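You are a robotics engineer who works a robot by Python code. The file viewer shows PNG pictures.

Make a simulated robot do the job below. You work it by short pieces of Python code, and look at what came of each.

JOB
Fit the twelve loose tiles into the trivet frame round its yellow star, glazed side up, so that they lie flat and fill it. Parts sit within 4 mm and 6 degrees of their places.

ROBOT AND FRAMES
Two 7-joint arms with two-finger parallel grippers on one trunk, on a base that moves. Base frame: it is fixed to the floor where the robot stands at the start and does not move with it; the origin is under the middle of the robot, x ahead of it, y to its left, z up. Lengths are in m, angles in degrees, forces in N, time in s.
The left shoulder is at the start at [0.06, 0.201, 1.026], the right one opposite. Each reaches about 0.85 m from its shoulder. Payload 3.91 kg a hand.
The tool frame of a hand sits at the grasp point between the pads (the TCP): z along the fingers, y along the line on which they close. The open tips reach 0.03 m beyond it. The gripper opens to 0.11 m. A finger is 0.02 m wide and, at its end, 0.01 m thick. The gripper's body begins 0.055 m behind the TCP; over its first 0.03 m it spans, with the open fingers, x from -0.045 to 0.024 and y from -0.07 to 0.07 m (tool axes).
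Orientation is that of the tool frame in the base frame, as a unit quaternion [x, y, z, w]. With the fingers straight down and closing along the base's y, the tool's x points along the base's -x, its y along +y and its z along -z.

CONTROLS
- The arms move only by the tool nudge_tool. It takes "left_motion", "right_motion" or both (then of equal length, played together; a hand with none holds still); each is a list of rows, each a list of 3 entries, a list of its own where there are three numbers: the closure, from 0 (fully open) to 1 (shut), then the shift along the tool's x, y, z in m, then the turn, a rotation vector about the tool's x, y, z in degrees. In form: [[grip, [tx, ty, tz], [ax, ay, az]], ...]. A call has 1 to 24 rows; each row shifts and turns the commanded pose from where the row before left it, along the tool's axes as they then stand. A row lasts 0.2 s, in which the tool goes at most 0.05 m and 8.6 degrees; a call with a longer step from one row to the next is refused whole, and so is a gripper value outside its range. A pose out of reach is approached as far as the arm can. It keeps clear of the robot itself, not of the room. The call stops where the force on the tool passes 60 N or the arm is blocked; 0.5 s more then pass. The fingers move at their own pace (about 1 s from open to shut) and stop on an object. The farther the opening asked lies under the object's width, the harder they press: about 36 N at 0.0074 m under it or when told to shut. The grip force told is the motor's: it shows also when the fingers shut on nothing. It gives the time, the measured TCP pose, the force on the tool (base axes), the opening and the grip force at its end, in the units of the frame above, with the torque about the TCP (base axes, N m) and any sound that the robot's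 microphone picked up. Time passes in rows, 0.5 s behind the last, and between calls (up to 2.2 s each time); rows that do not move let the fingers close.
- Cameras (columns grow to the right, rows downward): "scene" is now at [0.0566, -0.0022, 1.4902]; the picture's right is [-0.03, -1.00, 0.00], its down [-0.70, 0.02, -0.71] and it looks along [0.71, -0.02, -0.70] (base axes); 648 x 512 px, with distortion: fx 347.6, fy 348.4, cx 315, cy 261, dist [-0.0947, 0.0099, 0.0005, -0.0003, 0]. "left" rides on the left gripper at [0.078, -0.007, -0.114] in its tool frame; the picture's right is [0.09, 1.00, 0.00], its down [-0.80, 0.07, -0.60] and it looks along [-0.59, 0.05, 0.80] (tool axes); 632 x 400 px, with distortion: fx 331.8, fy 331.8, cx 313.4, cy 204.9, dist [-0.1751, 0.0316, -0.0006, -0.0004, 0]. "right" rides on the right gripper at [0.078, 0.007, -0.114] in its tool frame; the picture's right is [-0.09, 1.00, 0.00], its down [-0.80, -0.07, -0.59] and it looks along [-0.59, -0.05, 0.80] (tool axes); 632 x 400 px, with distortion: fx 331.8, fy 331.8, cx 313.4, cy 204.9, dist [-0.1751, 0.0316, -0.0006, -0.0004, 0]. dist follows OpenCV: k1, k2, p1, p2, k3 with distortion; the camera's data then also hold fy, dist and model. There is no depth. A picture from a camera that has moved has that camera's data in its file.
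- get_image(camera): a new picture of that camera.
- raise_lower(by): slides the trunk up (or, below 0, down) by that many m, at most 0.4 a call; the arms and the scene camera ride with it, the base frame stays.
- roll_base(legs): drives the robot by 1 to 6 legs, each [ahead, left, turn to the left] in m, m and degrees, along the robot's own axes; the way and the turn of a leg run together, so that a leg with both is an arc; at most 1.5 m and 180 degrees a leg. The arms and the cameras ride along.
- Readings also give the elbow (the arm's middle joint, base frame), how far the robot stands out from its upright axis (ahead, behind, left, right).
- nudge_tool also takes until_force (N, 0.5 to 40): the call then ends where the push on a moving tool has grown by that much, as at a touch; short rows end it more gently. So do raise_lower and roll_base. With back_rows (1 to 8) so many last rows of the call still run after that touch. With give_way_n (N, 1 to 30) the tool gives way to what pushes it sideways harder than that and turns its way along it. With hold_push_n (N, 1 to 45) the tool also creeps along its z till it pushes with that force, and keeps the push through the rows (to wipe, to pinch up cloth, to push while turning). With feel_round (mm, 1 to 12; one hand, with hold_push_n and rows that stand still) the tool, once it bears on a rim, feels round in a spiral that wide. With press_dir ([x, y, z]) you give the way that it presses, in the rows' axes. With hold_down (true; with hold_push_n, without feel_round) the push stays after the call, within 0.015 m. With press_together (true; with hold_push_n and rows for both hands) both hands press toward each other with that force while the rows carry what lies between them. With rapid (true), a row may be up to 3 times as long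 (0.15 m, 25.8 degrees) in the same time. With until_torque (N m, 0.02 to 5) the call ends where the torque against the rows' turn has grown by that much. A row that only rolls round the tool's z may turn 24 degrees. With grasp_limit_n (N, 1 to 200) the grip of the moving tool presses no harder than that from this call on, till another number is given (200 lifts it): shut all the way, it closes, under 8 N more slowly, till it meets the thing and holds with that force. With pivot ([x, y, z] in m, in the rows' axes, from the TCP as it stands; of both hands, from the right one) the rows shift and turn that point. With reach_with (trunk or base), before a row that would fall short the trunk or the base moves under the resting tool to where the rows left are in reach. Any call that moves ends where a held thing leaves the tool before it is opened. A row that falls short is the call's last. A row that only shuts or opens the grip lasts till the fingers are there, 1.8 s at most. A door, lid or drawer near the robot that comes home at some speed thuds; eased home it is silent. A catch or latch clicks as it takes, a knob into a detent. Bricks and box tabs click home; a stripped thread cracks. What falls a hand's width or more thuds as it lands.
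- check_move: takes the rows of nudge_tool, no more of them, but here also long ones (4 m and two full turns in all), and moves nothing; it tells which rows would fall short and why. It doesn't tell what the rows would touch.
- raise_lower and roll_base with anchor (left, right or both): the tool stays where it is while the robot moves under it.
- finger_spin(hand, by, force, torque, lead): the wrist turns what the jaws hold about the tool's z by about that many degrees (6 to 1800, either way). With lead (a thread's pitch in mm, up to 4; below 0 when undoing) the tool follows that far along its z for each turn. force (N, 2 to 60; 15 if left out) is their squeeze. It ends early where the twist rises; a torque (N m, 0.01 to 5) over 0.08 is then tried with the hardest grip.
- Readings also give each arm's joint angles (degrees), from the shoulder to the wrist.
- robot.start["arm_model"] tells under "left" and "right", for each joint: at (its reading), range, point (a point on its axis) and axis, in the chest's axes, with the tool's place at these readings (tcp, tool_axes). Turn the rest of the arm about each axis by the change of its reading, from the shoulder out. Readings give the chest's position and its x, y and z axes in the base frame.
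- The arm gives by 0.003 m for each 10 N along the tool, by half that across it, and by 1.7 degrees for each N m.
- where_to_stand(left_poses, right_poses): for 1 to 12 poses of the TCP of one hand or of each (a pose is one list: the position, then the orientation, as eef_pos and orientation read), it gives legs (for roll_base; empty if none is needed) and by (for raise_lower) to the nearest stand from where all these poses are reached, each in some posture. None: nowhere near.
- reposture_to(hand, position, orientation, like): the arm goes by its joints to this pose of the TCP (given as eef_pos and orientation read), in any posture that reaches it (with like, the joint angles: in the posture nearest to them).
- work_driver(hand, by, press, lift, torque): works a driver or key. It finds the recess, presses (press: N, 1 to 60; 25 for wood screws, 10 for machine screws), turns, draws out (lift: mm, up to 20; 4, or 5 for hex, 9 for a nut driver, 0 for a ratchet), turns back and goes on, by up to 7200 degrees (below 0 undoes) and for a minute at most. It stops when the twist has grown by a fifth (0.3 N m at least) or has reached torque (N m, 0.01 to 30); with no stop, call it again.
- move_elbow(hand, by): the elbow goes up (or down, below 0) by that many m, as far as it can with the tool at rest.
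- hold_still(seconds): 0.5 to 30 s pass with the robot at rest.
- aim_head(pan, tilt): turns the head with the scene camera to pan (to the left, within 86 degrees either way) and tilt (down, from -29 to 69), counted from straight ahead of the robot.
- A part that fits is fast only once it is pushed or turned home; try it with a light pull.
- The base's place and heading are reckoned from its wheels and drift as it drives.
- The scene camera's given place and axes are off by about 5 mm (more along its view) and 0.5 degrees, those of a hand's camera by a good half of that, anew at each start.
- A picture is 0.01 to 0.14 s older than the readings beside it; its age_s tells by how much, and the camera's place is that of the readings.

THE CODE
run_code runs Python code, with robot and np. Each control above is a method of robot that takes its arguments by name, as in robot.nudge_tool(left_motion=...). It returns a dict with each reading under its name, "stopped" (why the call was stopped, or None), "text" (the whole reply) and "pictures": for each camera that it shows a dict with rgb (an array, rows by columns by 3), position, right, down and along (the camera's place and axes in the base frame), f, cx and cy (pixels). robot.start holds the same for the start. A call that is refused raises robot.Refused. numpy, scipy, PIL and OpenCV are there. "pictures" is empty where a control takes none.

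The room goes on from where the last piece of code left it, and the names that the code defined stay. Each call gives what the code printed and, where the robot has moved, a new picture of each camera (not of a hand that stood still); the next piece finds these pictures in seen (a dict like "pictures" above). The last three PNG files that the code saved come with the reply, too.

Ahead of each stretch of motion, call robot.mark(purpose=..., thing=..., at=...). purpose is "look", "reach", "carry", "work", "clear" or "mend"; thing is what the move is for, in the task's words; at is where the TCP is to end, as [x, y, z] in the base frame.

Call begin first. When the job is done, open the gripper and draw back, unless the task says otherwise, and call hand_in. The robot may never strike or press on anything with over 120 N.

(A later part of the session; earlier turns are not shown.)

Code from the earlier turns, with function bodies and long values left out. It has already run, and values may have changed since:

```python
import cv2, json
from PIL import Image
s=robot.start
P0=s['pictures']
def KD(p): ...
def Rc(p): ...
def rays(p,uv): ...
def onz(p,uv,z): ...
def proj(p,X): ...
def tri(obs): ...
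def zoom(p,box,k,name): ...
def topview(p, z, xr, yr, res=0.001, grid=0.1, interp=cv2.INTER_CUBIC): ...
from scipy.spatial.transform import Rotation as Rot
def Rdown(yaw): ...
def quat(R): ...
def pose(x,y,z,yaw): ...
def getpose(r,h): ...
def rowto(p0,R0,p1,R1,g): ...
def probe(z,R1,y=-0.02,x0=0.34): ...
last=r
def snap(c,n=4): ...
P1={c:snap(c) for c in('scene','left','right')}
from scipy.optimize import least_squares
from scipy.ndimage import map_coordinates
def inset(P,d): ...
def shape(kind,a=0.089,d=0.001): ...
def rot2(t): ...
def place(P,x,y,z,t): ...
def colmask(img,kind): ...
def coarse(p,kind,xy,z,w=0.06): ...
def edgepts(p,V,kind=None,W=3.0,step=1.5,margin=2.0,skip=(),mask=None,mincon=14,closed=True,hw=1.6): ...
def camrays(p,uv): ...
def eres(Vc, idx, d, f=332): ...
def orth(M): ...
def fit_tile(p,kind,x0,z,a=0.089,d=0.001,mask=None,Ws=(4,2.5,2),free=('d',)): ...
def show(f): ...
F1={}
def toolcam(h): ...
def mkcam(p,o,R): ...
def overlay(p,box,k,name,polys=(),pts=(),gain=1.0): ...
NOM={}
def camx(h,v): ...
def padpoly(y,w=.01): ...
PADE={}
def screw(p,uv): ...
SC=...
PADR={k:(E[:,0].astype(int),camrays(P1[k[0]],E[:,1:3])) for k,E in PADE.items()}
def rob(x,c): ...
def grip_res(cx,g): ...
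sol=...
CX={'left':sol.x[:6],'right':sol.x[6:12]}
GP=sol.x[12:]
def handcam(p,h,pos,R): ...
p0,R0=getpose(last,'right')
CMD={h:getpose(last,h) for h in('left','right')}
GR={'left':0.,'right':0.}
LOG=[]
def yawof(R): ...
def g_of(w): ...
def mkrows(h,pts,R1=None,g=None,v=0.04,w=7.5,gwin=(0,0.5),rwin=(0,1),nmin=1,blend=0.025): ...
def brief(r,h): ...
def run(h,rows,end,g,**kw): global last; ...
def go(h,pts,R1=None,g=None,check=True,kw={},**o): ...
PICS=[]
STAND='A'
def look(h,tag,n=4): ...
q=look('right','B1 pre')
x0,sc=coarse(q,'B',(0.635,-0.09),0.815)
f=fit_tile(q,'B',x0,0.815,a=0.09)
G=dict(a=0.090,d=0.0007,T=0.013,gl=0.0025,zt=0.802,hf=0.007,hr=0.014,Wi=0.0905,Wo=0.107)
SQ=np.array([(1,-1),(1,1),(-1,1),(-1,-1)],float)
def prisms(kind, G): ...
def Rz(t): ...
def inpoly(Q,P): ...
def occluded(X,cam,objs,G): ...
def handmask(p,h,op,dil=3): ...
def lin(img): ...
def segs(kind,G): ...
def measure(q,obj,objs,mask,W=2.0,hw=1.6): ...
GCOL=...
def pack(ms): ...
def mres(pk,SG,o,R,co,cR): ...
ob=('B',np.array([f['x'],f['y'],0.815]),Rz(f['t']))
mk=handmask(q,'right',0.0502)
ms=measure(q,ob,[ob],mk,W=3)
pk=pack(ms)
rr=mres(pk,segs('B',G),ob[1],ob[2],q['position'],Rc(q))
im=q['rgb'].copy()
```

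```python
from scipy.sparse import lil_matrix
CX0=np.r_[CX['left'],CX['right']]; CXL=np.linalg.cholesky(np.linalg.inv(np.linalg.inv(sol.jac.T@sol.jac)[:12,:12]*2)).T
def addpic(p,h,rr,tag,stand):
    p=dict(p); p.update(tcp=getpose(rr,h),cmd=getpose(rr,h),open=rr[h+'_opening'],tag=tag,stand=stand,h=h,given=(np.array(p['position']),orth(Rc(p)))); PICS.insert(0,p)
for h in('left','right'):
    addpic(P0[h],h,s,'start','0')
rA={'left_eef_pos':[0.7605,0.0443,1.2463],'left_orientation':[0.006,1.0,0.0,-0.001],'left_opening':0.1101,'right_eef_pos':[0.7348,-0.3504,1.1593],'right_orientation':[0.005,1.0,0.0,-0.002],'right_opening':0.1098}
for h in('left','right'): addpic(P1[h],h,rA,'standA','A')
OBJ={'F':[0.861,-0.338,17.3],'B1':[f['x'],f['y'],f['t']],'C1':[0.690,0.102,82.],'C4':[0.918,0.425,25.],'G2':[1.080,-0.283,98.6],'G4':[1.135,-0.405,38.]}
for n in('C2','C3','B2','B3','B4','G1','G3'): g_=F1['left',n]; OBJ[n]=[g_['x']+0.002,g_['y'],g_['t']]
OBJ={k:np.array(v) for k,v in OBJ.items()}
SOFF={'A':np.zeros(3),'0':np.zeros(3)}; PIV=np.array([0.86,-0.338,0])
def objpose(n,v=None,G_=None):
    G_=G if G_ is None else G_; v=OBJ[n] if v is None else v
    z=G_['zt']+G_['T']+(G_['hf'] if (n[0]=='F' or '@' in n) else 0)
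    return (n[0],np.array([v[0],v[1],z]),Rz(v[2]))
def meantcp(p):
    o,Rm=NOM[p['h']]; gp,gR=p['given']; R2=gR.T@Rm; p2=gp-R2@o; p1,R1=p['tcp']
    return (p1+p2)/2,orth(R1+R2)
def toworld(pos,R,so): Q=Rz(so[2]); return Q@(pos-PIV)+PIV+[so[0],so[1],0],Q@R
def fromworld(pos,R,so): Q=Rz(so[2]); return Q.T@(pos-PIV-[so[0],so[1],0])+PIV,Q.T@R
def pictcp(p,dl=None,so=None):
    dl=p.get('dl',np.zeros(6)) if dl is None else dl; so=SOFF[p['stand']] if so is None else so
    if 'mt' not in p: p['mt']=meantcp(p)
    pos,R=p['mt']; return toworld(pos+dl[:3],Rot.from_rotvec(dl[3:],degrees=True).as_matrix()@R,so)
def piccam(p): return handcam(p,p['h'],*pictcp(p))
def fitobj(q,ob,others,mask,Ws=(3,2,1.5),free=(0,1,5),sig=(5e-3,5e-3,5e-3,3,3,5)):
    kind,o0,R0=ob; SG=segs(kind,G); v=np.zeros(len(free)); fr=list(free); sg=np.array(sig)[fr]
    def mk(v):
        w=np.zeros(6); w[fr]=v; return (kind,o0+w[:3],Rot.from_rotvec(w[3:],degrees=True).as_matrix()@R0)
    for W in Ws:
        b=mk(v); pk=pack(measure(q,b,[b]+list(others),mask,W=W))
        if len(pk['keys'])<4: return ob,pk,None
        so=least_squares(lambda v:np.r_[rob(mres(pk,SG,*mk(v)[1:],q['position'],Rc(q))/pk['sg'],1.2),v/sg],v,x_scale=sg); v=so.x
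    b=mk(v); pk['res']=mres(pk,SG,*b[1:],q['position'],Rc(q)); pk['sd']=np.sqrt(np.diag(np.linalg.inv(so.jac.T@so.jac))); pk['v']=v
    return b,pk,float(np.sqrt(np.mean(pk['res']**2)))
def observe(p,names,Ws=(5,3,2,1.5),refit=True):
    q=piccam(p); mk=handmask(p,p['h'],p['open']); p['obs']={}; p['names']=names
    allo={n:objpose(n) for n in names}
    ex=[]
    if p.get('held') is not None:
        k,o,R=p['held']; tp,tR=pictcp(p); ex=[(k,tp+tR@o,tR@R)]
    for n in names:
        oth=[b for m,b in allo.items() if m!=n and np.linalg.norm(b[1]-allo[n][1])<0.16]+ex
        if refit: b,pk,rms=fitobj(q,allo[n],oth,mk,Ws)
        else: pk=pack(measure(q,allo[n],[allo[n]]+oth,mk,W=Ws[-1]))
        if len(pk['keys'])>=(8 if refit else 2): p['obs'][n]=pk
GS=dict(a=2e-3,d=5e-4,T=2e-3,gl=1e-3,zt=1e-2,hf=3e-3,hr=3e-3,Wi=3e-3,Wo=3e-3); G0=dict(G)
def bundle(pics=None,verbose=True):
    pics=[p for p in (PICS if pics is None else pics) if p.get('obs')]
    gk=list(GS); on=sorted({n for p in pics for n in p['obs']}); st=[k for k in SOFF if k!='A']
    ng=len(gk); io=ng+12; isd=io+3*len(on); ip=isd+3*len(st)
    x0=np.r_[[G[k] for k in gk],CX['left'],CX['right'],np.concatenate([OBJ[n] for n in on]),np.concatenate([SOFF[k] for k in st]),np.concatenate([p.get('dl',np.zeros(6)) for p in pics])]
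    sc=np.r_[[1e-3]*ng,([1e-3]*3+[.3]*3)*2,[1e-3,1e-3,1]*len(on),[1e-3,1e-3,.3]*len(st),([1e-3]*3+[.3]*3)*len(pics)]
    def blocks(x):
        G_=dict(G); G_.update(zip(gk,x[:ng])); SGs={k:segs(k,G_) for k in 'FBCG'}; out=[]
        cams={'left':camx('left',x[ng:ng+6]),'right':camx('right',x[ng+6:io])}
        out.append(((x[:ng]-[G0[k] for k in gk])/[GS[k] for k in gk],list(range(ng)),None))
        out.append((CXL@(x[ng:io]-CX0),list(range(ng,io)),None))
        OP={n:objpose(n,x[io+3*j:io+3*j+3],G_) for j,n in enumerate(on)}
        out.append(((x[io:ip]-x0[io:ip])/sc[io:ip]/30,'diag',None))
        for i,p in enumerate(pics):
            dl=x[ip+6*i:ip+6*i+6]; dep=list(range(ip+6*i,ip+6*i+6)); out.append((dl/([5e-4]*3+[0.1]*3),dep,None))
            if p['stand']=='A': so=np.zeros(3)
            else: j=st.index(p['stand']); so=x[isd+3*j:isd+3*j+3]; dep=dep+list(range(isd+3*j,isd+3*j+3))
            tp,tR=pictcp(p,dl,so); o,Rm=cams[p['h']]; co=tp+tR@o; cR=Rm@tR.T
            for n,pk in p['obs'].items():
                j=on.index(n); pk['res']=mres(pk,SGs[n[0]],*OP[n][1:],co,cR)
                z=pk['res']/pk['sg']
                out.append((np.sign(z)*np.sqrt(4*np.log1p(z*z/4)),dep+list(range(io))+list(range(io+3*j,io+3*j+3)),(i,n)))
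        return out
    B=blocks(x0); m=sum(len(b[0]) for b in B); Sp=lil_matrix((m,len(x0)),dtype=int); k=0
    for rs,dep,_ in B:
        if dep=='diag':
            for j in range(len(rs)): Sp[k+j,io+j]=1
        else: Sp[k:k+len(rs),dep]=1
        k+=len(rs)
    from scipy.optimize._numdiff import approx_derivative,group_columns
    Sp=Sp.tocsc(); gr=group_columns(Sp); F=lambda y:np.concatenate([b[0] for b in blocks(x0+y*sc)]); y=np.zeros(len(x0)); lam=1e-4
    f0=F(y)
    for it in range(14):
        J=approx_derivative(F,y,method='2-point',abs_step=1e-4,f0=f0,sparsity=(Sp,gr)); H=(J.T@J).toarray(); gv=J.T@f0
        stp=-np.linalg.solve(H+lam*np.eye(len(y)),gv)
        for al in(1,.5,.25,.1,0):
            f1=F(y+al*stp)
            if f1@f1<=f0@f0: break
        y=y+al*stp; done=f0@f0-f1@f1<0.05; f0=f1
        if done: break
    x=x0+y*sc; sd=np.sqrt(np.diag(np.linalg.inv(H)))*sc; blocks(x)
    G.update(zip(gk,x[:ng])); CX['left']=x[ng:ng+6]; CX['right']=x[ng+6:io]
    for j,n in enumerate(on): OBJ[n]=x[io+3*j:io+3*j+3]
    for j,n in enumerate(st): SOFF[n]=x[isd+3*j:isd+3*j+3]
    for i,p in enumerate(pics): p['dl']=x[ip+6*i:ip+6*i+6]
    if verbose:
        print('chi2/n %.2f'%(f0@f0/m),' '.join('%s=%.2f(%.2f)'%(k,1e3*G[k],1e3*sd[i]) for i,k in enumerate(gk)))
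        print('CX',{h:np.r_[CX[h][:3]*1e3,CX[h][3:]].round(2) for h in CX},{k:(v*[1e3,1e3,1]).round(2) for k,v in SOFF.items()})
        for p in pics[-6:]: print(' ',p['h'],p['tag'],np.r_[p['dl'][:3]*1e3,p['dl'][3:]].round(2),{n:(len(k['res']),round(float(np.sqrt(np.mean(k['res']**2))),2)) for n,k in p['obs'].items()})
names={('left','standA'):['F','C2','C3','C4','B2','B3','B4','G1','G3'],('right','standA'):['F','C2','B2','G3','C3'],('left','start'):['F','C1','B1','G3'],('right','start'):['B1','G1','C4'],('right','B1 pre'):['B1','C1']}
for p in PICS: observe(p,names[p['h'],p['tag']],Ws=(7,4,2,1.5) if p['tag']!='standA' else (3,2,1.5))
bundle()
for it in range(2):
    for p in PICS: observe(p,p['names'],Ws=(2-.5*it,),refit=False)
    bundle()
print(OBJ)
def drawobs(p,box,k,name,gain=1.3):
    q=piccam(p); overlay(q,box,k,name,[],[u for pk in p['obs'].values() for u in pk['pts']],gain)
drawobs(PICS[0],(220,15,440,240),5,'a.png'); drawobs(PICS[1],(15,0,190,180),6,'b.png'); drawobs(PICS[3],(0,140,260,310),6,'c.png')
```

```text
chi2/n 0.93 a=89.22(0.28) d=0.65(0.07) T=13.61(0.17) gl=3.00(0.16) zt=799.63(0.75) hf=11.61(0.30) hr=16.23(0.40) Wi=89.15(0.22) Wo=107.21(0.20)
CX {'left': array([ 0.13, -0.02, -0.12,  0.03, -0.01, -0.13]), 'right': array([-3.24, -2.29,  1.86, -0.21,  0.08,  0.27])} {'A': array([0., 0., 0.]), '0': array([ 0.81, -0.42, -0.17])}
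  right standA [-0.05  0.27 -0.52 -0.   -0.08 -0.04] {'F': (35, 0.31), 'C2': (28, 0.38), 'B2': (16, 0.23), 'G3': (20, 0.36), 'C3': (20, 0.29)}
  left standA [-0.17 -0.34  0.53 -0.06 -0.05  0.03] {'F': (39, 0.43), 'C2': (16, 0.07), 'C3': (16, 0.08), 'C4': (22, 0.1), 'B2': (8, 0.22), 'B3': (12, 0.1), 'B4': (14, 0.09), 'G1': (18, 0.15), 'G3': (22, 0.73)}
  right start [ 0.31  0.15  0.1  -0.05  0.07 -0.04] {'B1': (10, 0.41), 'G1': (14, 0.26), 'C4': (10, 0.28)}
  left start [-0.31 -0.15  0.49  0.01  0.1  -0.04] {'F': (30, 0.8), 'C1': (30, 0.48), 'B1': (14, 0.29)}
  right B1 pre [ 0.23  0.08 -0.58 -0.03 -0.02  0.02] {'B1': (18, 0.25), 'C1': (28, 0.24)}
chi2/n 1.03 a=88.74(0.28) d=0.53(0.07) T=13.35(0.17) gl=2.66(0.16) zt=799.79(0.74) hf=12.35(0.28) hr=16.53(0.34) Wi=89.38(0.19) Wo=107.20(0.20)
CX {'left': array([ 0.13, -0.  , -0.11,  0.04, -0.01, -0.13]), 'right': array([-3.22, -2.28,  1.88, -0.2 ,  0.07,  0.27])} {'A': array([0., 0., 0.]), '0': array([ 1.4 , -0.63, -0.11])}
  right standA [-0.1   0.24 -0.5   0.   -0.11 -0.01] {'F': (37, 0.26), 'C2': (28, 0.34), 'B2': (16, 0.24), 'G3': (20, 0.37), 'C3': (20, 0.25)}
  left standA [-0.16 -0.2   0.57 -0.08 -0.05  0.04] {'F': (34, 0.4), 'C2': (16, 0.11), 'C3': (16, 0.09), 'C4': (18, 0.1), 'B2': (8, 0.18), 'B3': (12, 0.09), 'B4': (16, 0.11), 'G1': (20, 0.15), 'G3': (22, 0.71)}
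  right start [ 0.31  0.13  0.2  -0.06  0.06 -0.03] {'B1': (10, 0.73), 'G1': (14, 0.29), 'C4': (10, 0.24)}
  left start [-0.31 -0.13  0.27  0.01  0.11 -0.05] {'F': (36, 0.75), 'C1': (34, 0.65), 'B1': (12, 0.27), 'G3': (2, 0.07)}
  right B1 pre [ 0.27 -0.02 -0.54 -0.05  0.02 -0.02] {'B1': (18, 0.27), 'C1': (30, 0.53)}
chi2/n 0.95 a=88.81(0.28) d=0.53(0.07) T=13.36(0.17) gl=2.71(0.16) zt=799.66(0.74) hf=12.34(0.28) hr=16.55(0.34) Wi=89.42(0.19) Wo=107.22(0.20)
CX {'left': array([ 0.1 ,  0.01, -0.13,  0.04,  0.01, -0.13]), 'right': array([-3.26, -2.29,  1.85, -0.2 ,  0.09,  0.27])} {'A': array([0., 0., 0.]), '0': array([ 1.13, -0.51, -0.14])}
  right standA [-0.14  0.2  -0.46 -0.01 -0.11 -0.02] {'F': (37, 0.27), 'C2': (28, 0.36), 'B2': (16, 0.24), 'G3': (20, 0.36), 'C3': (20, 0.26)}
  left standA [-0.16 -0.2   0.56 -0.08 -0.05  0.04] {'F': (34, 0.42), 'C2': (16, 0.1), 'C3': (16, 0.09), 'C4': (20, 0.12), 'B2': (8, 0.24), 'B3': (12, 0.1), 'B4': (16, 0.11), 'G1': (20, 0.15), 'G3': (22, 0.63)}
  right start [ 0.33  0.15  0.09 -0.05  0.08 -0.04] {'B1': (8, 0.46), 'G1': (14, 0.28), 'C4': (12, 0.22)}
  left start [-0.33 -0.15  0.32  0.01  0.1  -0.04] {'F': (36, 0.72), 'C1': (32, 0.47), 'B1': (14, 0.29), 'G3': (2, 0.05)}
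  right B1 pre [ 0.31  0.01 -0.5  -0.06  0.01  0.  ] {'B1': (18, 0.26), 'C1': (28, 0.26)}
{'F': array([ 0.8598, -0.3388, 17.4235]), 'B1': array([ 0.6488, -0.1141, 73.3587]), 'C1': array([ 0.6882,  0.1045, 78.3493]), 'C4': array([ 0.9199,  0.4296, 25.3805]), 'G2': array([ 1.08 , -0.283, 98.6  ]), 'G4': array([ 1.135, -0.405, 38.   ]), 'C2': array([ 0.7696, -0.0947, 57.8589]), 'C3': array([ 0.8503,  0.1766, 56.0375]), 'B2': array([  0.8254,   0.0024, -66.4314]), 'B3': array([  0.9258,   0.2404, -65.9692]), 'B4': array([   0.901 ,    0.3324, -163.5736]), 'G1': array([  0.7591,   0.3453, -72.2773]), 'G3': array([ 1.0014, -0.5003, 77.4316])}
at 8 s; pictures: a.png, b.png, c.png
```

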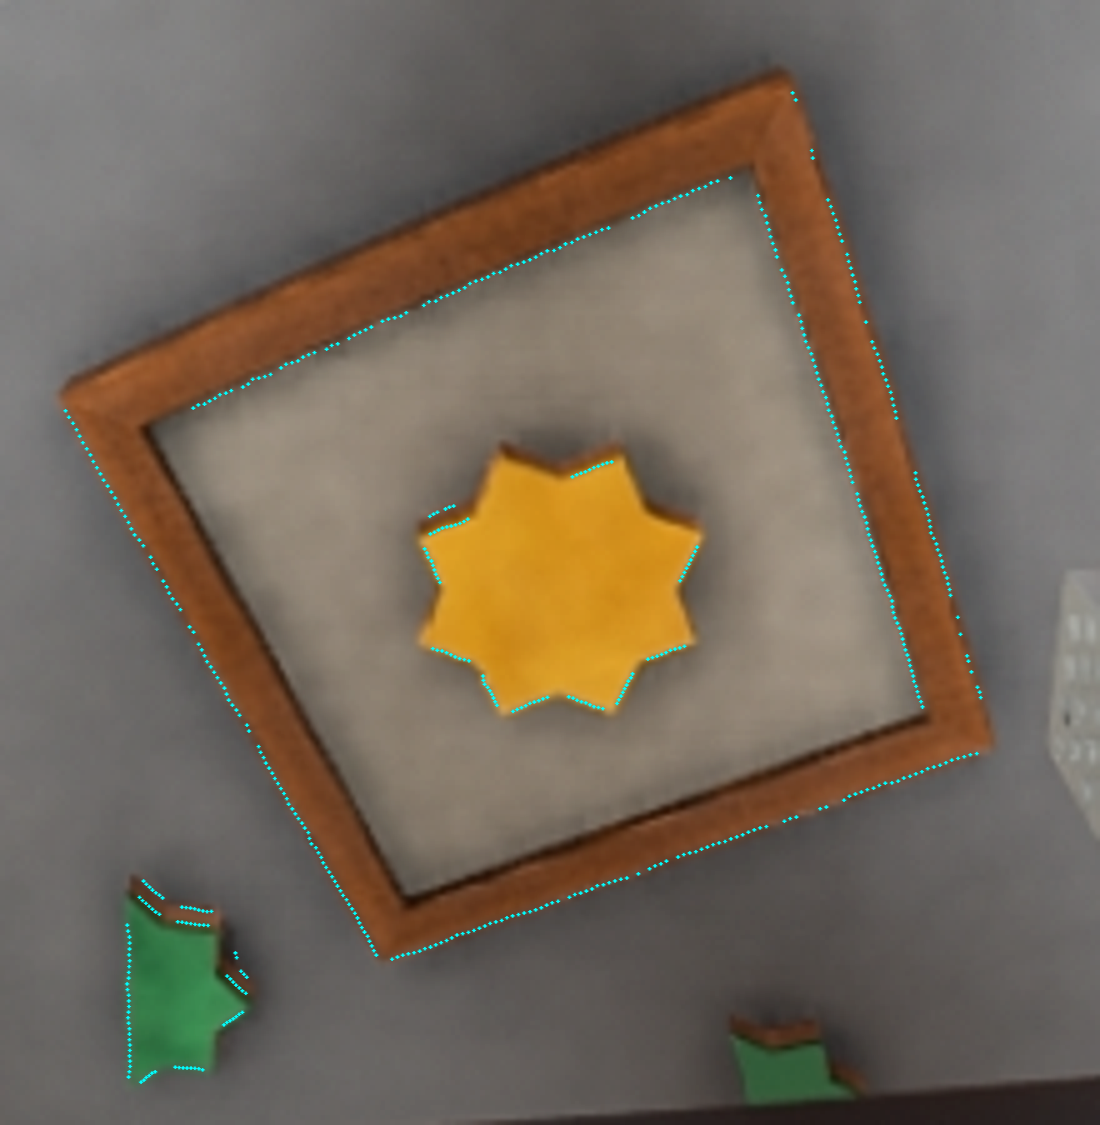

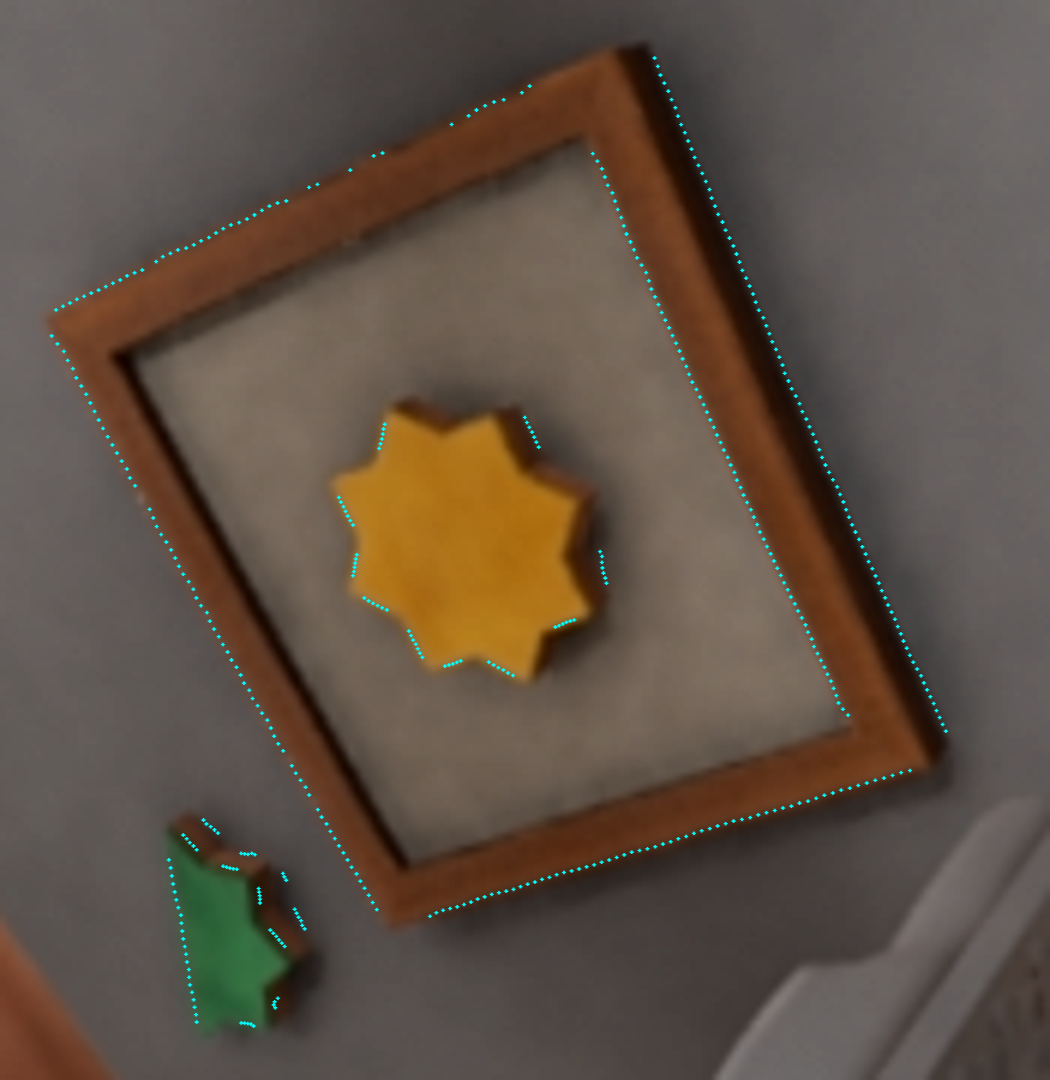

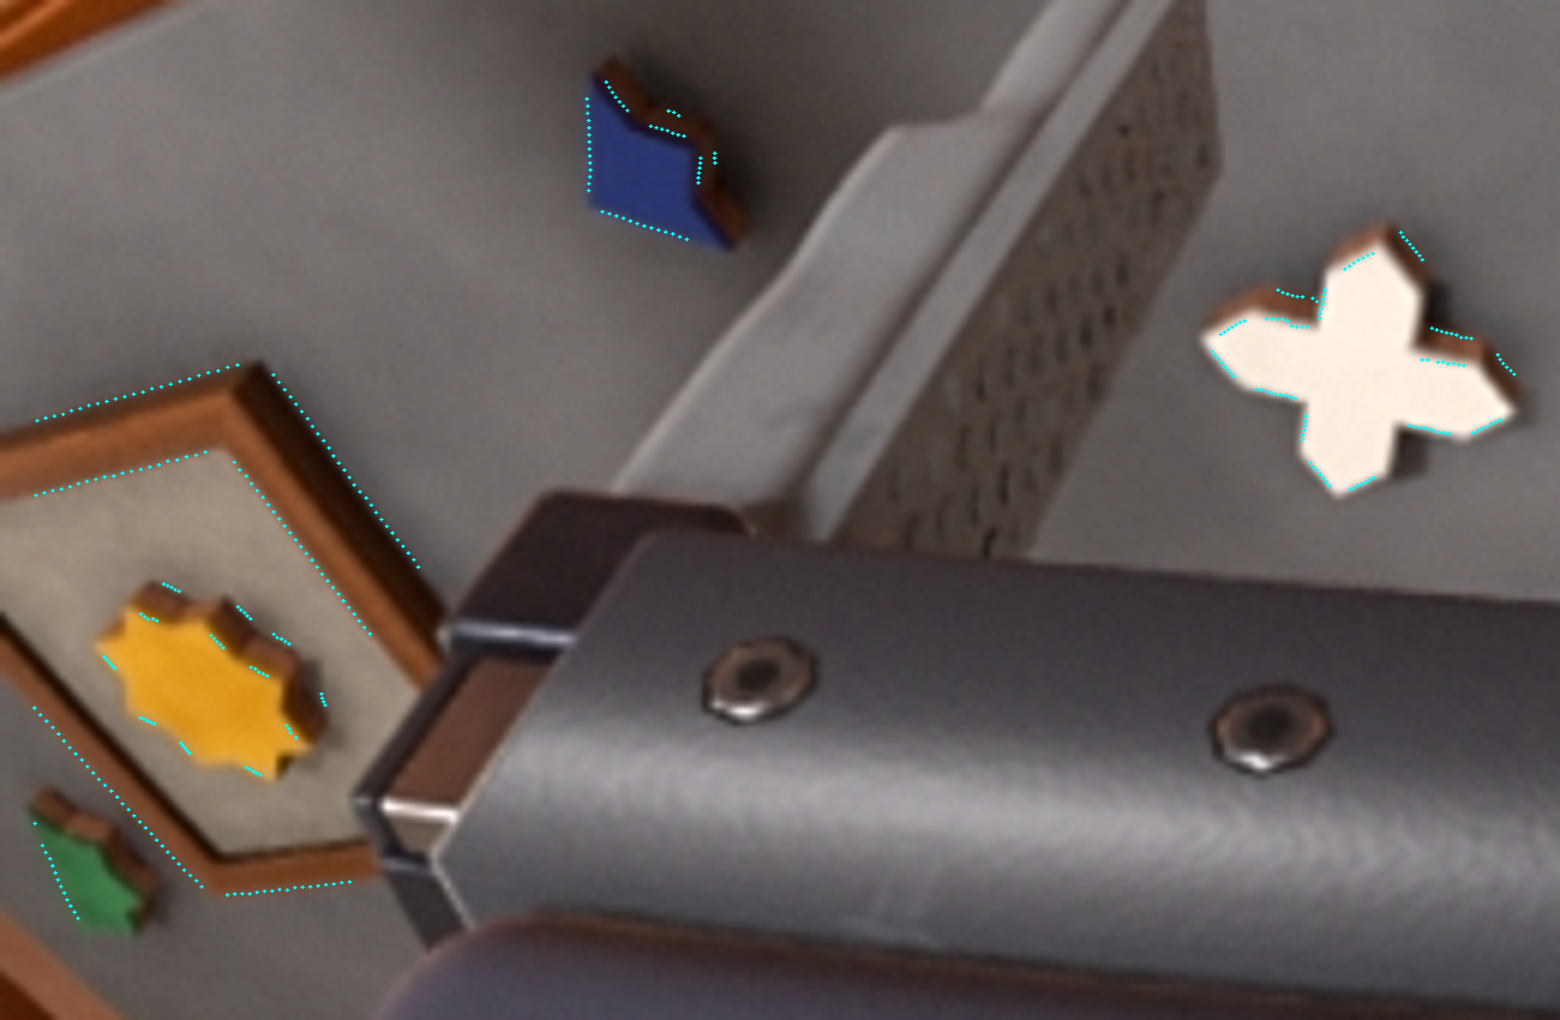

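```python
import inspect
src_measure='''
def measure(q,obj,objs,mask,W=2.0,hw=1.6):
    kind,o,R=obj; cam=np.array(q['position']); img=q.get('fl'); img=q['rgb'].astype(np.float32) if img is None else img
    H,Wd=img.shape[:2]; SG=segs(kind,G); cl=(cam-o)@R; out=[]
    if LC[0] is not img: LC[:]=[img,lin(img)]
    L_=LC[1]
    ds=0.2; ss=np.arange(-W-hw-4,W+hw+4+1e-6,ds)
    for key,AB in SG.items():
        pk,i,ty=key; e=AB[1]-AB[0]; nl=np.array([e[1],-e[0],0])/np.linalg.norm(e)
        k=int(round((hw+(0.6 if ty=='gl' else 0))/ds))
        A,B=AB@R.T+o; cc=(np.array([A,B])-cam)@Rc(q).T
        if cc[:,2].min()<0.01: continue
        cc/=np.linalg.norm(cc,axis=1,keepdims=True); npx=332*np.arccos(np.clip(cc[0]@cc[1],-1,1))
        if npx<6: continue
        ts=np.linspace(2.2/npx,1-2.2/npx,max(3,int(npx/1.2))); X=A+ts[:,None]*(B-A)
        c=(X-cam)@Rc(q).T; u=proj(q,X); ok=((c[:,0]**2+c[:,1]**2)/c[:,2]**2<2.2)&(u[:,0]>5)&(u[:,0]<Wd-6)&(u[:,1]>5)&(u[:,1]<H-6)
        if ok.sum()<3: continue
        X=X[ok];u=u[ok];ts=ts[ok]
        T=proj(q,X+1e-3*(B-A))-u; T/=np.linalg.norm(T,axis=1,keepdims=True); N=np.c_[T[:,1],-T[:,0]]
        N*=np.sign(((proj(q,X+R@nl*1e-4)-u)*N).sum(1))[:,None]
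        hgt=SG[pk,i,'top'][0,2]-SG[pk,i,'bot'][0,2]
        band=((proj(q,X-R[:,2]*hgt)-u)*N).sum(1).mean()
        if ty=='top' and band>0.3: continue
        if ty!='top' and band<((4.5 if ty=='gl' else 3.0) if pk==0 else 2.0): continue
        mpp=np.linalg.norm(X-cam,axis=1)[:,None]/332
        ok=~occluded(X+R@nl*2e-4,cam,objs,G)
        oth=[b for b in objs if b is not obj]
        if ty=='top': ok&=~occluded(X+R@nl*mpp*2.2-R[:,2]*0.001,cam,objs,G)
        else: ok&=~occluded(X+R@nl*mpp*2.2,cam,objs,G)
        ok&=~occluded(X-R@nl*mpp*2,cam,oth,G)
        if mask is not None: ok&=~mask[np.round(u[:,1]).astype(int),np.round(u[:,0]).astype(int)]
        if ok.sum()<3: continue
        u=u[ok];N=N[ok];ts=ts[ok]
        S=u[:,None,:]+ss[None,:,None]*N[:,None,:]
        prof=np.stack([map_coordinates((img if ty=='gl' else L_)[...,ch],[S[...,1],S[...,0]],order=1,mode='nearest') for ch in range(3)],-1)
        off=np.full(len(u),np.nan)
        for j,pr in enumerate(prof):
            if ty=='gl':
                gcol=pr[:8].mean(0)+1e-3; tc=np.array([110,62,42.]); wv=tc-gcol*(tc@gcol)/(gcol@gcol); sig=(pr@wv/np.linalg.norm(wv))[:,None]
                g=np.zeros(len(ss)); g[4:-4]=(sig[8:]-sig[:-8])[:,0]; thr=4
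            else:
                sig=pr; sp=np.sqrt(np.maximum(pr,0)); g=np.zeros(len(ss)); g[4:-4]=np.linalg.norm(sp[8:]-sp[:-8],axis=1); thr=0.035
            g[np.abs(ss)>W]=0
            if ty=='bot': g[ss<-band*0.45]=0
            m=int(np.argmax(g))
            if g[m]<thr or abs(ss[m])>W-0.15: continue
            s0=ss[m]
            for it in range(3):
                sl=s0+np.arange(-k,k+1)*ds; pp=np.stack([np.interp(sl,ss,sig[:,ch]) for ch in range(sig.shape[1])],-1)
                dd=pp[:2].mean(0)-pp[-2:].mean(0); al=np.clip((pp-pp[-2:].mean(0))@dd/(dd@dd+1e-12),-.2,1.2); s0+=(al.mean()-.5)*(2*k+1)*ds
            if abs(s0-ss[m])<1: off[j]=s0
        ok=np.isfinite(off)
        if ok.sum()<max(3,0.4*len(off)): continue
        u=u[ok];N=N[ok];ts=ts[ok];off=off[ok]
        I,J=np.triu_indices(len(ts),max(1,len(ts)//3)); sl=np.median((off[J]-off[I])/(ts[J]-ts[I])); rs=off-sl*ts; rs-=np.median(rs)
        good=np.abs(rs)<0.4
        if good.sum()<max(3,0.55*len(ts)): continue
        pf=np.polyfit(ts[good],off[good],1); gi=np.where(good)[0]
        pick=gi[np.round(np.array([.2,.8] if len(gi)<60 else [.12,.5,.88])*(len(gi)-1)).astype(int)]
        uv=u[pick]+np.polyval(pf,ts[pick])[:,None]*N[pick]
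        sg=np.hypot({'top':0.12,'gl':0.35 if kind in 'CF' else 0.22,'bot':0.3}[ty],0.4/np.sqrt(len(gi)))
        out.append(dict(key=key,uv=uv,ray=camrays(q,uv),sg=sg,pts=(u+off[:,None]*N)[good]))
    return out
'''
LC=[None,None]; exec(src_measure)
for p in PICS: observe(p,p['names'],Ws=(2,),refit=False)
bundle()
def est(h):  # best estimate of the TCP in the map, from the last picture of that hand
    p=[p for p in PICS if p['h']==h][-1]; return pictcp(p),p['cmd']
def tocmd(h,pos,R,ref=None):
    (ep,eR),(cp,cR)=est(h) if ref is None else ref; so=SOFF[STAND]
    ep,eR=fromworld(ep,eR,so); pos,R=fromworld(np.array(pos,float),R,so)
    return cp+pos-ep,(cR@eR.T)@R
def graspB(ob,axis,depth=0.006):
    k,o,R=ob; hh=G['a']/2/np.sqrt(2); loc=np.array([hh/2,0.025,0.03-depth]) if axis=='x' else np.array([0.025,hh/2,0.03-depth])
    return o+R@loc
def grip(h,pos,R,force=20):
    cp,cR=tocmd(h,pos,R); rows,end,g=mkrows(h,[cp+[0,0,0.018],cp],cR,v=0.015,rwin=(0,.6),blend=0.008)
    rows+=[[g,[0,0,0],[0,0,0]],[1.,[0,0,0],[0,0,0]]]
    return run(h,rows,end,1.,grasp_limit_n=force)
ob=objpose('B1'); gp=graspB(ob,'x'); print(gp,est('right')[0][0])
robot.mark(purpose='reach',thing='blue corner tile',at=gp.tolist())
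r=grip('right',gp,Rdown(OBJ['B1'][2]-90))
q=look('right','B1 held'); p=PICS[-1]; q=piccam(p)
b,pk,rms=fitobj(q,ob,[],handmask(p,'right',p['open']),free=(0,1,2,5)); tp,tR=pictcp(p)
print(b[1]-ob[1],pk['v'],pk['sd'],rms,'in hand',tR.T@(b[1]-tp))
overlay(q,(230,80,410,220),8,'a.png',[],pk['pts'],1.4)
```

```text
chi2/n 0.65 a=90.00(0.30) d=0.73(0.07) T=13.35(0.18) gl=3.28(0.17) zt=799.21(0.74) hf=11.69(0.27) hr=16.69(0.34) Wi=89.59(0.19) Wo=107.26(0.20)
CX {'left': array([ 0.29, -0.1 ,  0.01,  0.  , -0.08, -0.15]), 'right': array([-3.02, -2.26,  2.01, -0.18, -0.04,  0.25])} {'A': array([0., 0., 0.]), '0': array([ 0.43, -0.96, -0.11])}
  right standA [-0.28  0.5  -0.45  0.02 -0.05 -0.06] {'F': (33, 0.15), 'C2': (24, 0.11), 'B2': (14, 0.18), 'G3': (16, 0.4), 'C3': (18, 0.11)}
  left standA [-0.03 -0.2   0.6  -0.06 -0.01  0.05] {'F': (36, 0.42), 'C2': (16, 0.07), 'C3': (16, 0.06), 'C4': (16, 0.06), 'B2': (8, 0.16), 'B3': (10, 0.11), 'B4': (10, 0.1), 'G1': (12, 0.19), 'G3': (16, 0.93)}
  right start [ 0.1  -0.05 -0.05 -0.09  0.03  0.02] {'B1': (10, 0.64), 'G1': (14, 0.19), 'C4': (10, 0.21)}
  left start [-0.1   0.05  0.3   0.05  0.08 -0.05] {'F': (36, 0.58), 'C1': (28, 0.14), 'B1': (10, 0.23), 'G3': (2, 0.1)}
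  right B1 pre [ 0.31 -0.29 -0.4  -0.1  -0.02  0.04] {'B1': (18, 0.11), 'C1': (26, 0.6)}
[ 0.6301 -0.0926  0.8366] [ 0.6295 -0.0894  0.8753]
t 11.3 right pos [ 0.6287 -0.0928  0.8373] yaw -16.44 err mm [-1.9 -1.6  1.1] deg [-0.23 -0.18  0.2 ] F [-0.4, 0.2, 0.3] T [-0.01, 0.04, 0.0] open 0.0304 gf 17.1 q [-47.4, 68.6, -2.9, 106.3, -30.7, 22.7, 92.0] chest z 1.1352 stopped None {'left_mean force': [-0.08, 0.02, 0.0], 'right_mean force': [-0.02, 0.08, 0.18], "right joints allow a turn about the tool's z of": [160.0, -290.0]}
[-0.0013 -0.0001  0.001 ] [-0.0013 -0.0001  0.001   0.4368] [0.0002 0.0001 0.0003 0.1503] 0.17968468364404036 in hand [-0.0251 -0.016   0.0237]
at 11 s; pictures: scene, right, a.png
```

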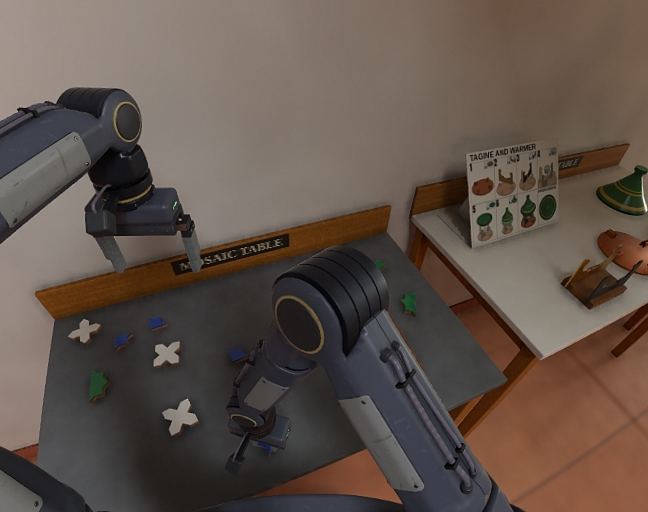

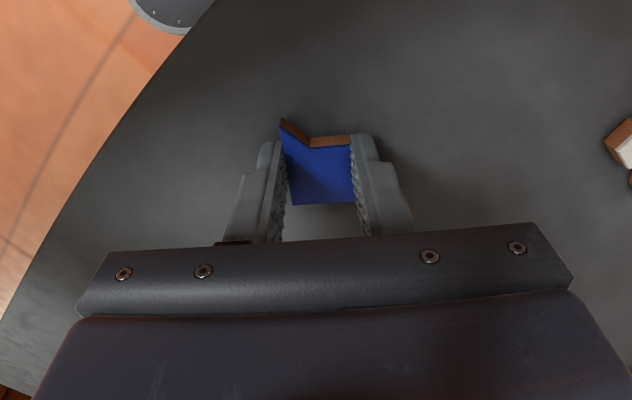

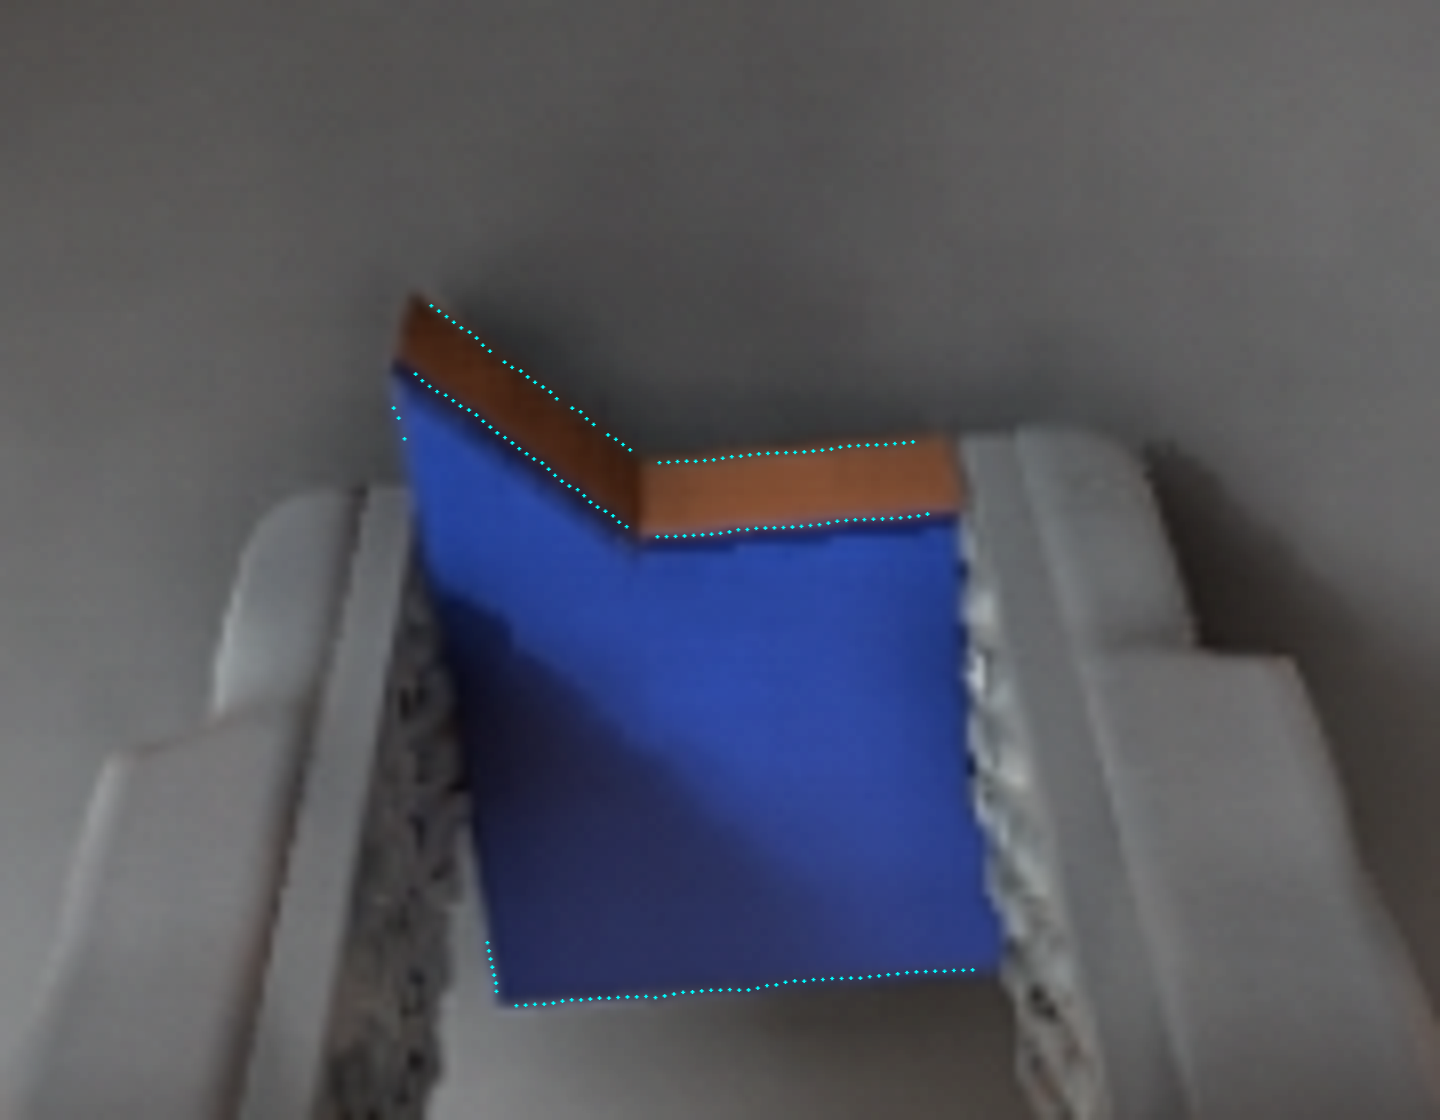

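```python
def slotpose(sl,dx=(0,0),dt=0):
    a=G['a']; i,j=sl; Fx,Fy,Ft=OBJ['F']
    if abs(i)==1 and abs(j)==1: t={(-1,-1):0,(1,-1):90,(1,1):180,(-1,1):-90}[i,j]
    elif abs(i)==.5: t=0
    else: t={(-1,0):0,(0,-1):90,(1,0):180,(0,1):-90}[i,j]
    xy=rot2(Ft)@(np.array([i*a,j*a])+dx)+[Fx,Fy]
    return np.array([*xy,G['zt']+G['hf']+G['T']]),Ft+t+dt
def tcp_for(held,o,t,dz=0):
    k,ho,hR=held; t0=np.degrees(np.arctan2(*(Rdown(0)@hR)[[1,0],0])); R=Rdown(t-t0)
    return np.array(o)+[0,0,dz]-R@ho,R
HELD=('B',tR.T@(b[1]-tp),tR.T@b[2]); p['held']=HELD
tp1,tR1=tcp_for(HELD,*slotpose((1,-1),(-0.001,0.001)),dz=0.011); print(tp1,yawof(tR1))
cp,cR=tocmd('right',tp1,tR1); c0=CMD['right'][0]
robot.mark(purpose='carry',thing='blue corner tile',at=(tp1-[0,0,0.011]).tolist())
r=go('right',[(c0[0],c0[1],0.90),(cp[0],cp[1],0.90),cp],cR,rwin=(.1,.9))
look('right','B1 hover'); p=PICS[-1]; p['held']=HELD
observe(p,['F','G3'],Ws=(5,3,2)); bundle(); observe(p,['F','G3'],Ws=(2,),refit=False); bundle()
drawobs(p,(0,0,632,300),3,'a.png')
for kk,v in zip(p['obs']['F']['keys'],p['obs']['F']['res']): print(kk,round(v,2),end='; ')
```

```text
[ 0.9433 -0.3889  0.8589] 17.15852881182032
t 12.8 right pos [ 0.6813 -0.142   0.9017] yaw -10.55 err mm [-263.9  245.6   43.7] deg [ -0.31   0.04 -27.51] F [-0.1, -0.6, 0.4] T [0.0, 0.01, 0.03] open 0.0148 gf 0.0 q [-35.8, 55.8, 0.6, 107.7, -31.9, 32.7, 75.5] chest z 1.1352 stopped stopped in row 5 (right hand): the held thing left the tool; the commanded pose is now the measured one {"right joints allow a turn about the tool's z of": [170.0, -270.0], 'stopped in row 5 (right hand)': 'the held thing left the tool; the commanded pose is now the measured one'}
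chi2/n 0.69 a=89.97(0.29) d=0.73(0.07) T=13.48(0.18) gl=3.35(0.17) zt=798.99(0.69) hf=12.29(0.26) hr=17.41(0.32) Wi=89.27(0.18) Wo=107.22(0.19)
CX {'left': array([ 0.26, -0.02, -0.01,  0.02, -0.05, -0.13]), 'right': array([-3.01, -2.31,  2.02, -0.18, -0.05,  0.23])} {'A': array([0., 0., 0.]), '0': array([ 0.43, -1.17, -0.1 ])}
  right standA [-0.61  0.73 -0.65  0.01 -0.01 -0.09] {'F': (33, 0.16), 'C2': (24, 0.12), 'B2': (14, 0.19), 'G3': (16, 0.4), 'C3': (18, 0.12)}
  left standA [-0.11  0.04  0.67 -0.06  0.02  0.03] {'F': (36, 0.42), 'C2': (16, 0.08), 'C3': (16, 0.06), 'C4': (16, 0.06), 'B2': (8, 0.16), 'B3': (10, 0.11), 'B4': (10, 0.1), 'G1': (12, 0.18), 'G3': (16, 0.88)}
  right start [ 0.03 -0.16 -0.03 -0.08  0.04  0.02] {'B1': (10, 0.64), 'G1': (14, 0.19), 'C4': (10, 0.24)}
  left start [-0.03  0.16  0.4   0.06  0.07 -0.03] {'F': (36, 0.54), 'C1': (28, 0.14), 'B1': (10, 0.22), 'G3': (2, 0.04)}
  right B1 pre [ 0.25 -0.52 -0.52 -0.11 -0.02  0.04] {'B1': (18, 0.12), 'C1': (26, 0.6)}
  right B1 hover [ 0.47 -0.25  0.13 -0.03 -0.05  0.06] {'F': (9, 0.55)}
chi2/n 0.69 a=89.97(0.29) d=0.73(0.07) T=13.48(0.18) gl=3.35(0.17) zt=798.99(0.69) hf=12.29(0.26) hr=17.42(0.32) Wi=89.27(0.18) Wo=107.22(0.19)
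CX {'left': array([ 0.26, -0.02, -0.01,  0.02, -0.05, -0.13]), 'right': array([-3.01, -2.31,  2.02, -0.18, -0.05,  0.23])} {'A': array([0., 0., 0.]), '0': array([ 0.43, -1.17, -0.1 ])}
  right standA [-0.61  0.73 -0.65  0.01 -0.01 -0.09] {'F': (33, 0.16), 'C2': (24, 0.12), 'B2': (14, 0.19), 'G3': (16, 0.4), 'C3': (18, 0.12)}
  left standA [-0.11  0.05  0.67 -0.06  0.02  0.03] {'F': (36, 0.42), 'C2': (16, 0.08), 'C3': (16, 0.06), 'C4': (16, 0.06), 'B2': (8, 0.16), 'B3': (10, 0.11), 'B4': (10, 0.1), 'G1': (12, 0.18), 'G3': (16, 0.88)}
  right start [ 0.03 -0.16 -0.02 -0.08  0.04  0.02] {'B1': (10, 0.64), 'G1': (14, 0.19), 'C4': (10, 0.24)}
  left start [-0.03  0.16  0.4   0.06  0.07 -0.03] {'F': (36, 0.54), 'C1': (28, 0.14), 'B1': (10, 0.22), 'G3': (2, 0.04)}
  right B1 pre [ 0.25 -0.52 -0.52 -0.11 -0.02  0.04] {'B1': (18, 0.12), 'C1': (26, 0.6)}
  right B1 hover [ 0.48 -0.25  0.13 -0.03 -0.05  0.06] {'F': (9, 0.54)}
(1, 1, 'bot') 1.02; (1, 1, 'bot') 0.98; (1, 2, 'bot') 0.64; (1, 2, 'bot') 0.44; (1, 2, 'bot') 0.03; (2, 0, 'top') 0.06; (2, 0, 'top') 0.13; (2, 1, 'top') 0.04; (2, 1, 'top') 0.13;
at 13 s; pictures: scene, right, a.png
```

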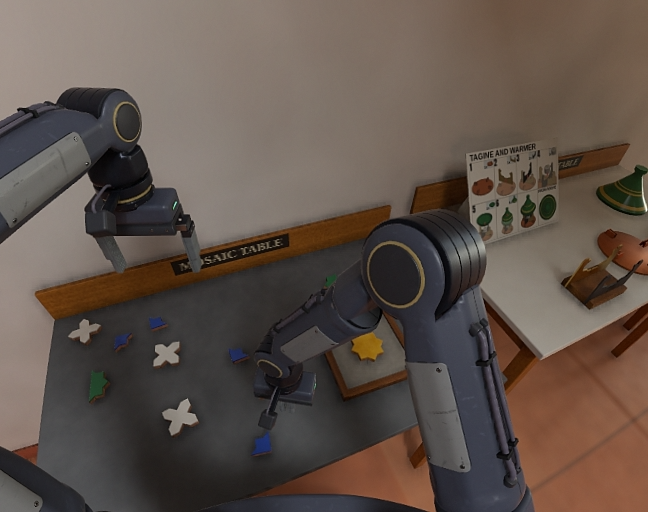

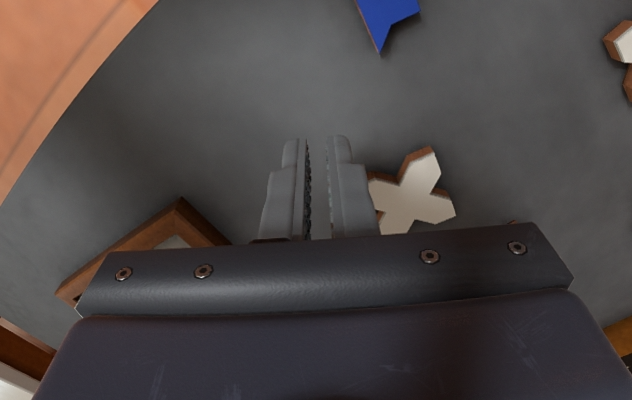

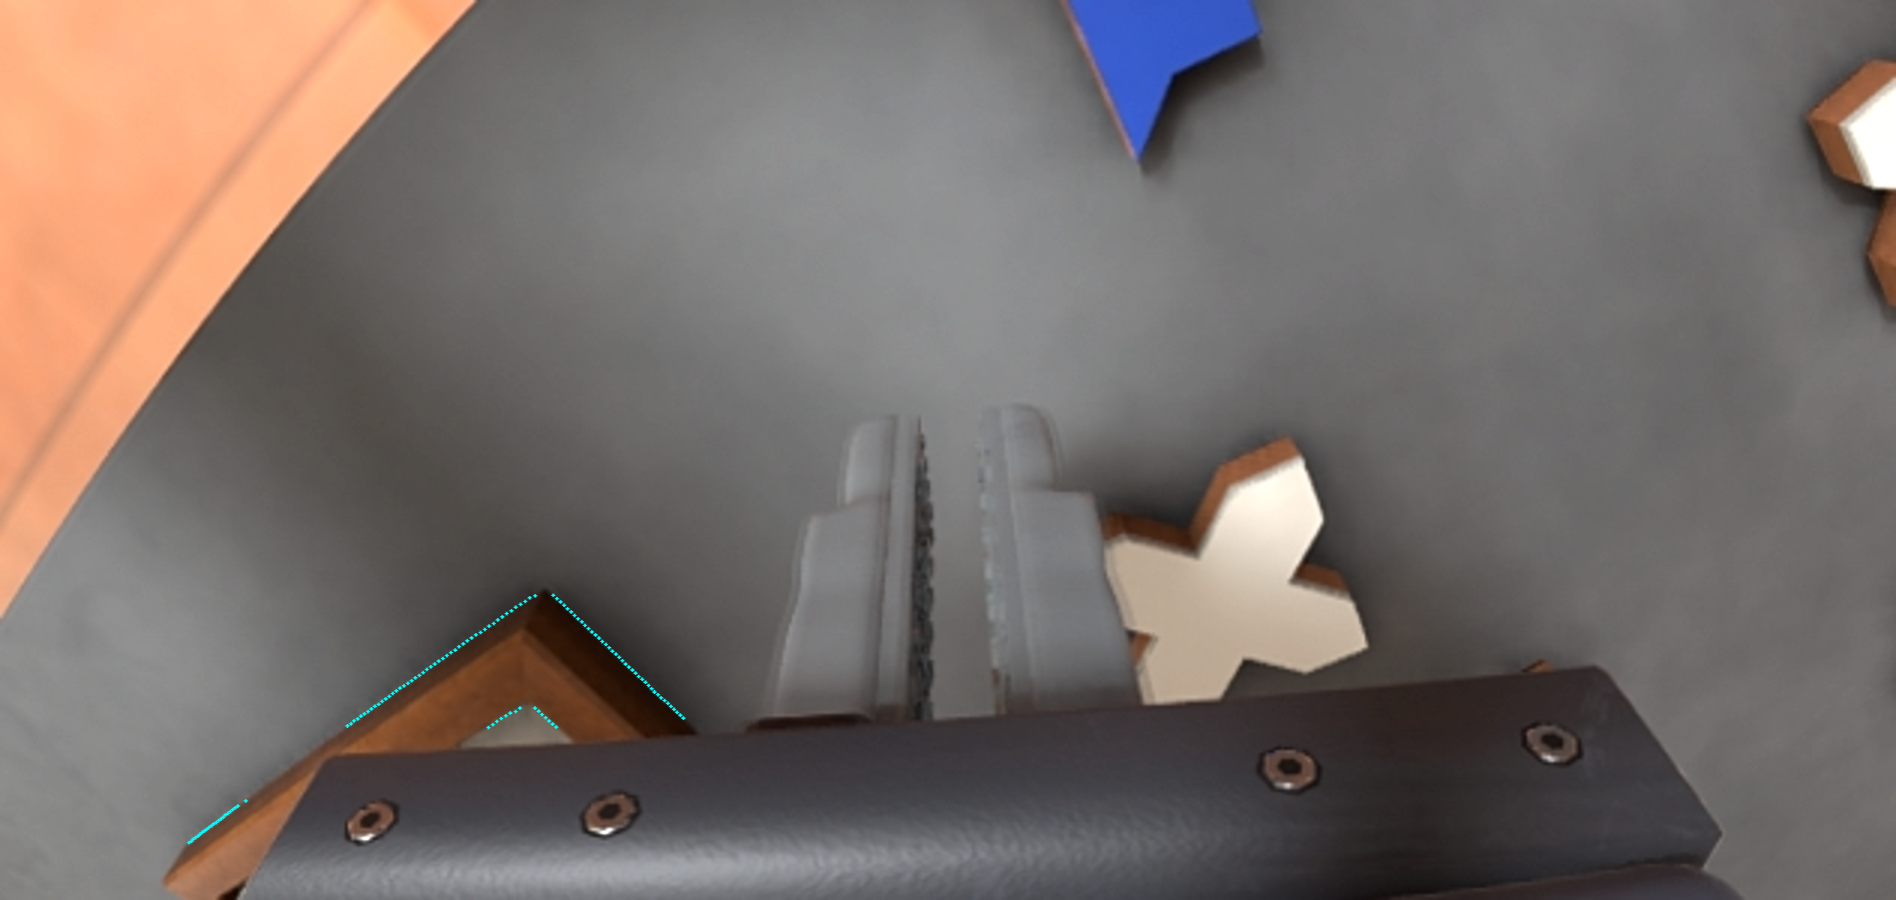

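```python
print(last['text'])
CMD['right']=getpose(last,'right'); p=PICS[-1]; p['cmd']=CMD['right']; p['held']=None; p['tag']='slip'
sc2=snap('scene')
x0,sc=coarse(sc2,'B',(0.62,-0.08),0.82); f=fit_tile(sc2,'B',x0,0.82,Ws=(2,1.5)); print(sc,show(f)); print(show(F1['scene','B1']))
q=piccam(p)
Image.fromarray(topview(q,0.8125,(0.55,0.85),(-0.3,0.1),res=0.0003,grid=0.05)).save('a.png')
zoom(q,(250,120,390,250),8,'b.png')
zoom(sc2,(220,350,330,470),8,'c.png')
```

```text
time: 12.8
left_eef_pos: [0.7591, 0.045, 1.247]
left_orientation: [0.006, 1.0, -0.001, 0.0]
left_wrist_force: [0.3, -0.6, 0.6]
left_ft_torque: [-0.01, 0.0, 0.0]
left_opening: 0.1101
left_grasp_force: 0.1
left_joint angles: [-12.0, 12.1, 1.1, 82.4, -19.7, 90.2, 13.8]
left_elbow: [0.4547, 0.1222, 1.4509]
right_eef_pos: [0.6813, -0.142, 0.9017]
right_orientation: [0.092, 0.996, -0.001, -0.001]
right_wrist_force: [-0.1, -0.6, 0.4]
right_ft_torque: [0.0, 0.01, 0.03]
right_opening: 0.0148
right_grasp_force: 0.0
right_joint angles: [-35.8, 55.8, 0.6, 107.7, -31.9, 32.7, 75.5]
right_elbow: [0.6115, -0.2956, 1.3699]
right joints allow a turn about the tool's z of: [170.0, -270.0]
trunk travel left (down, up): [-0.58, 0.01]
robot x, y, heading: [0.3252, -0.1768, -0.7]
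stands out: [0.48, 0.287, 0.371, 0.297]
chest position: [0.324, -0.1777, 1.1352]
chest axes: [[1.0, -0.0097, -0.0017], [0.0097, 1.0, -0.0009], [0.0017, 0.0009, 1.0]]
head pan, tilt: [-1.6, 44.3]
stopped in row 5 (right hand): the held thing left the tool; the commanded pose is now the measured one
0.8454901960784313 x=0.6124 y=-0.0973 z=0.8200 a=0.0890 d=0.0005 t=11.16 rms=0.17 n=38
x=0.6468 y=-0.1051 z=0.8200 a=0.0890 d=0.0006 t=72.62 rms=0.13 n=35
at 13 s; pictures: a.png, b.png, c.png
```

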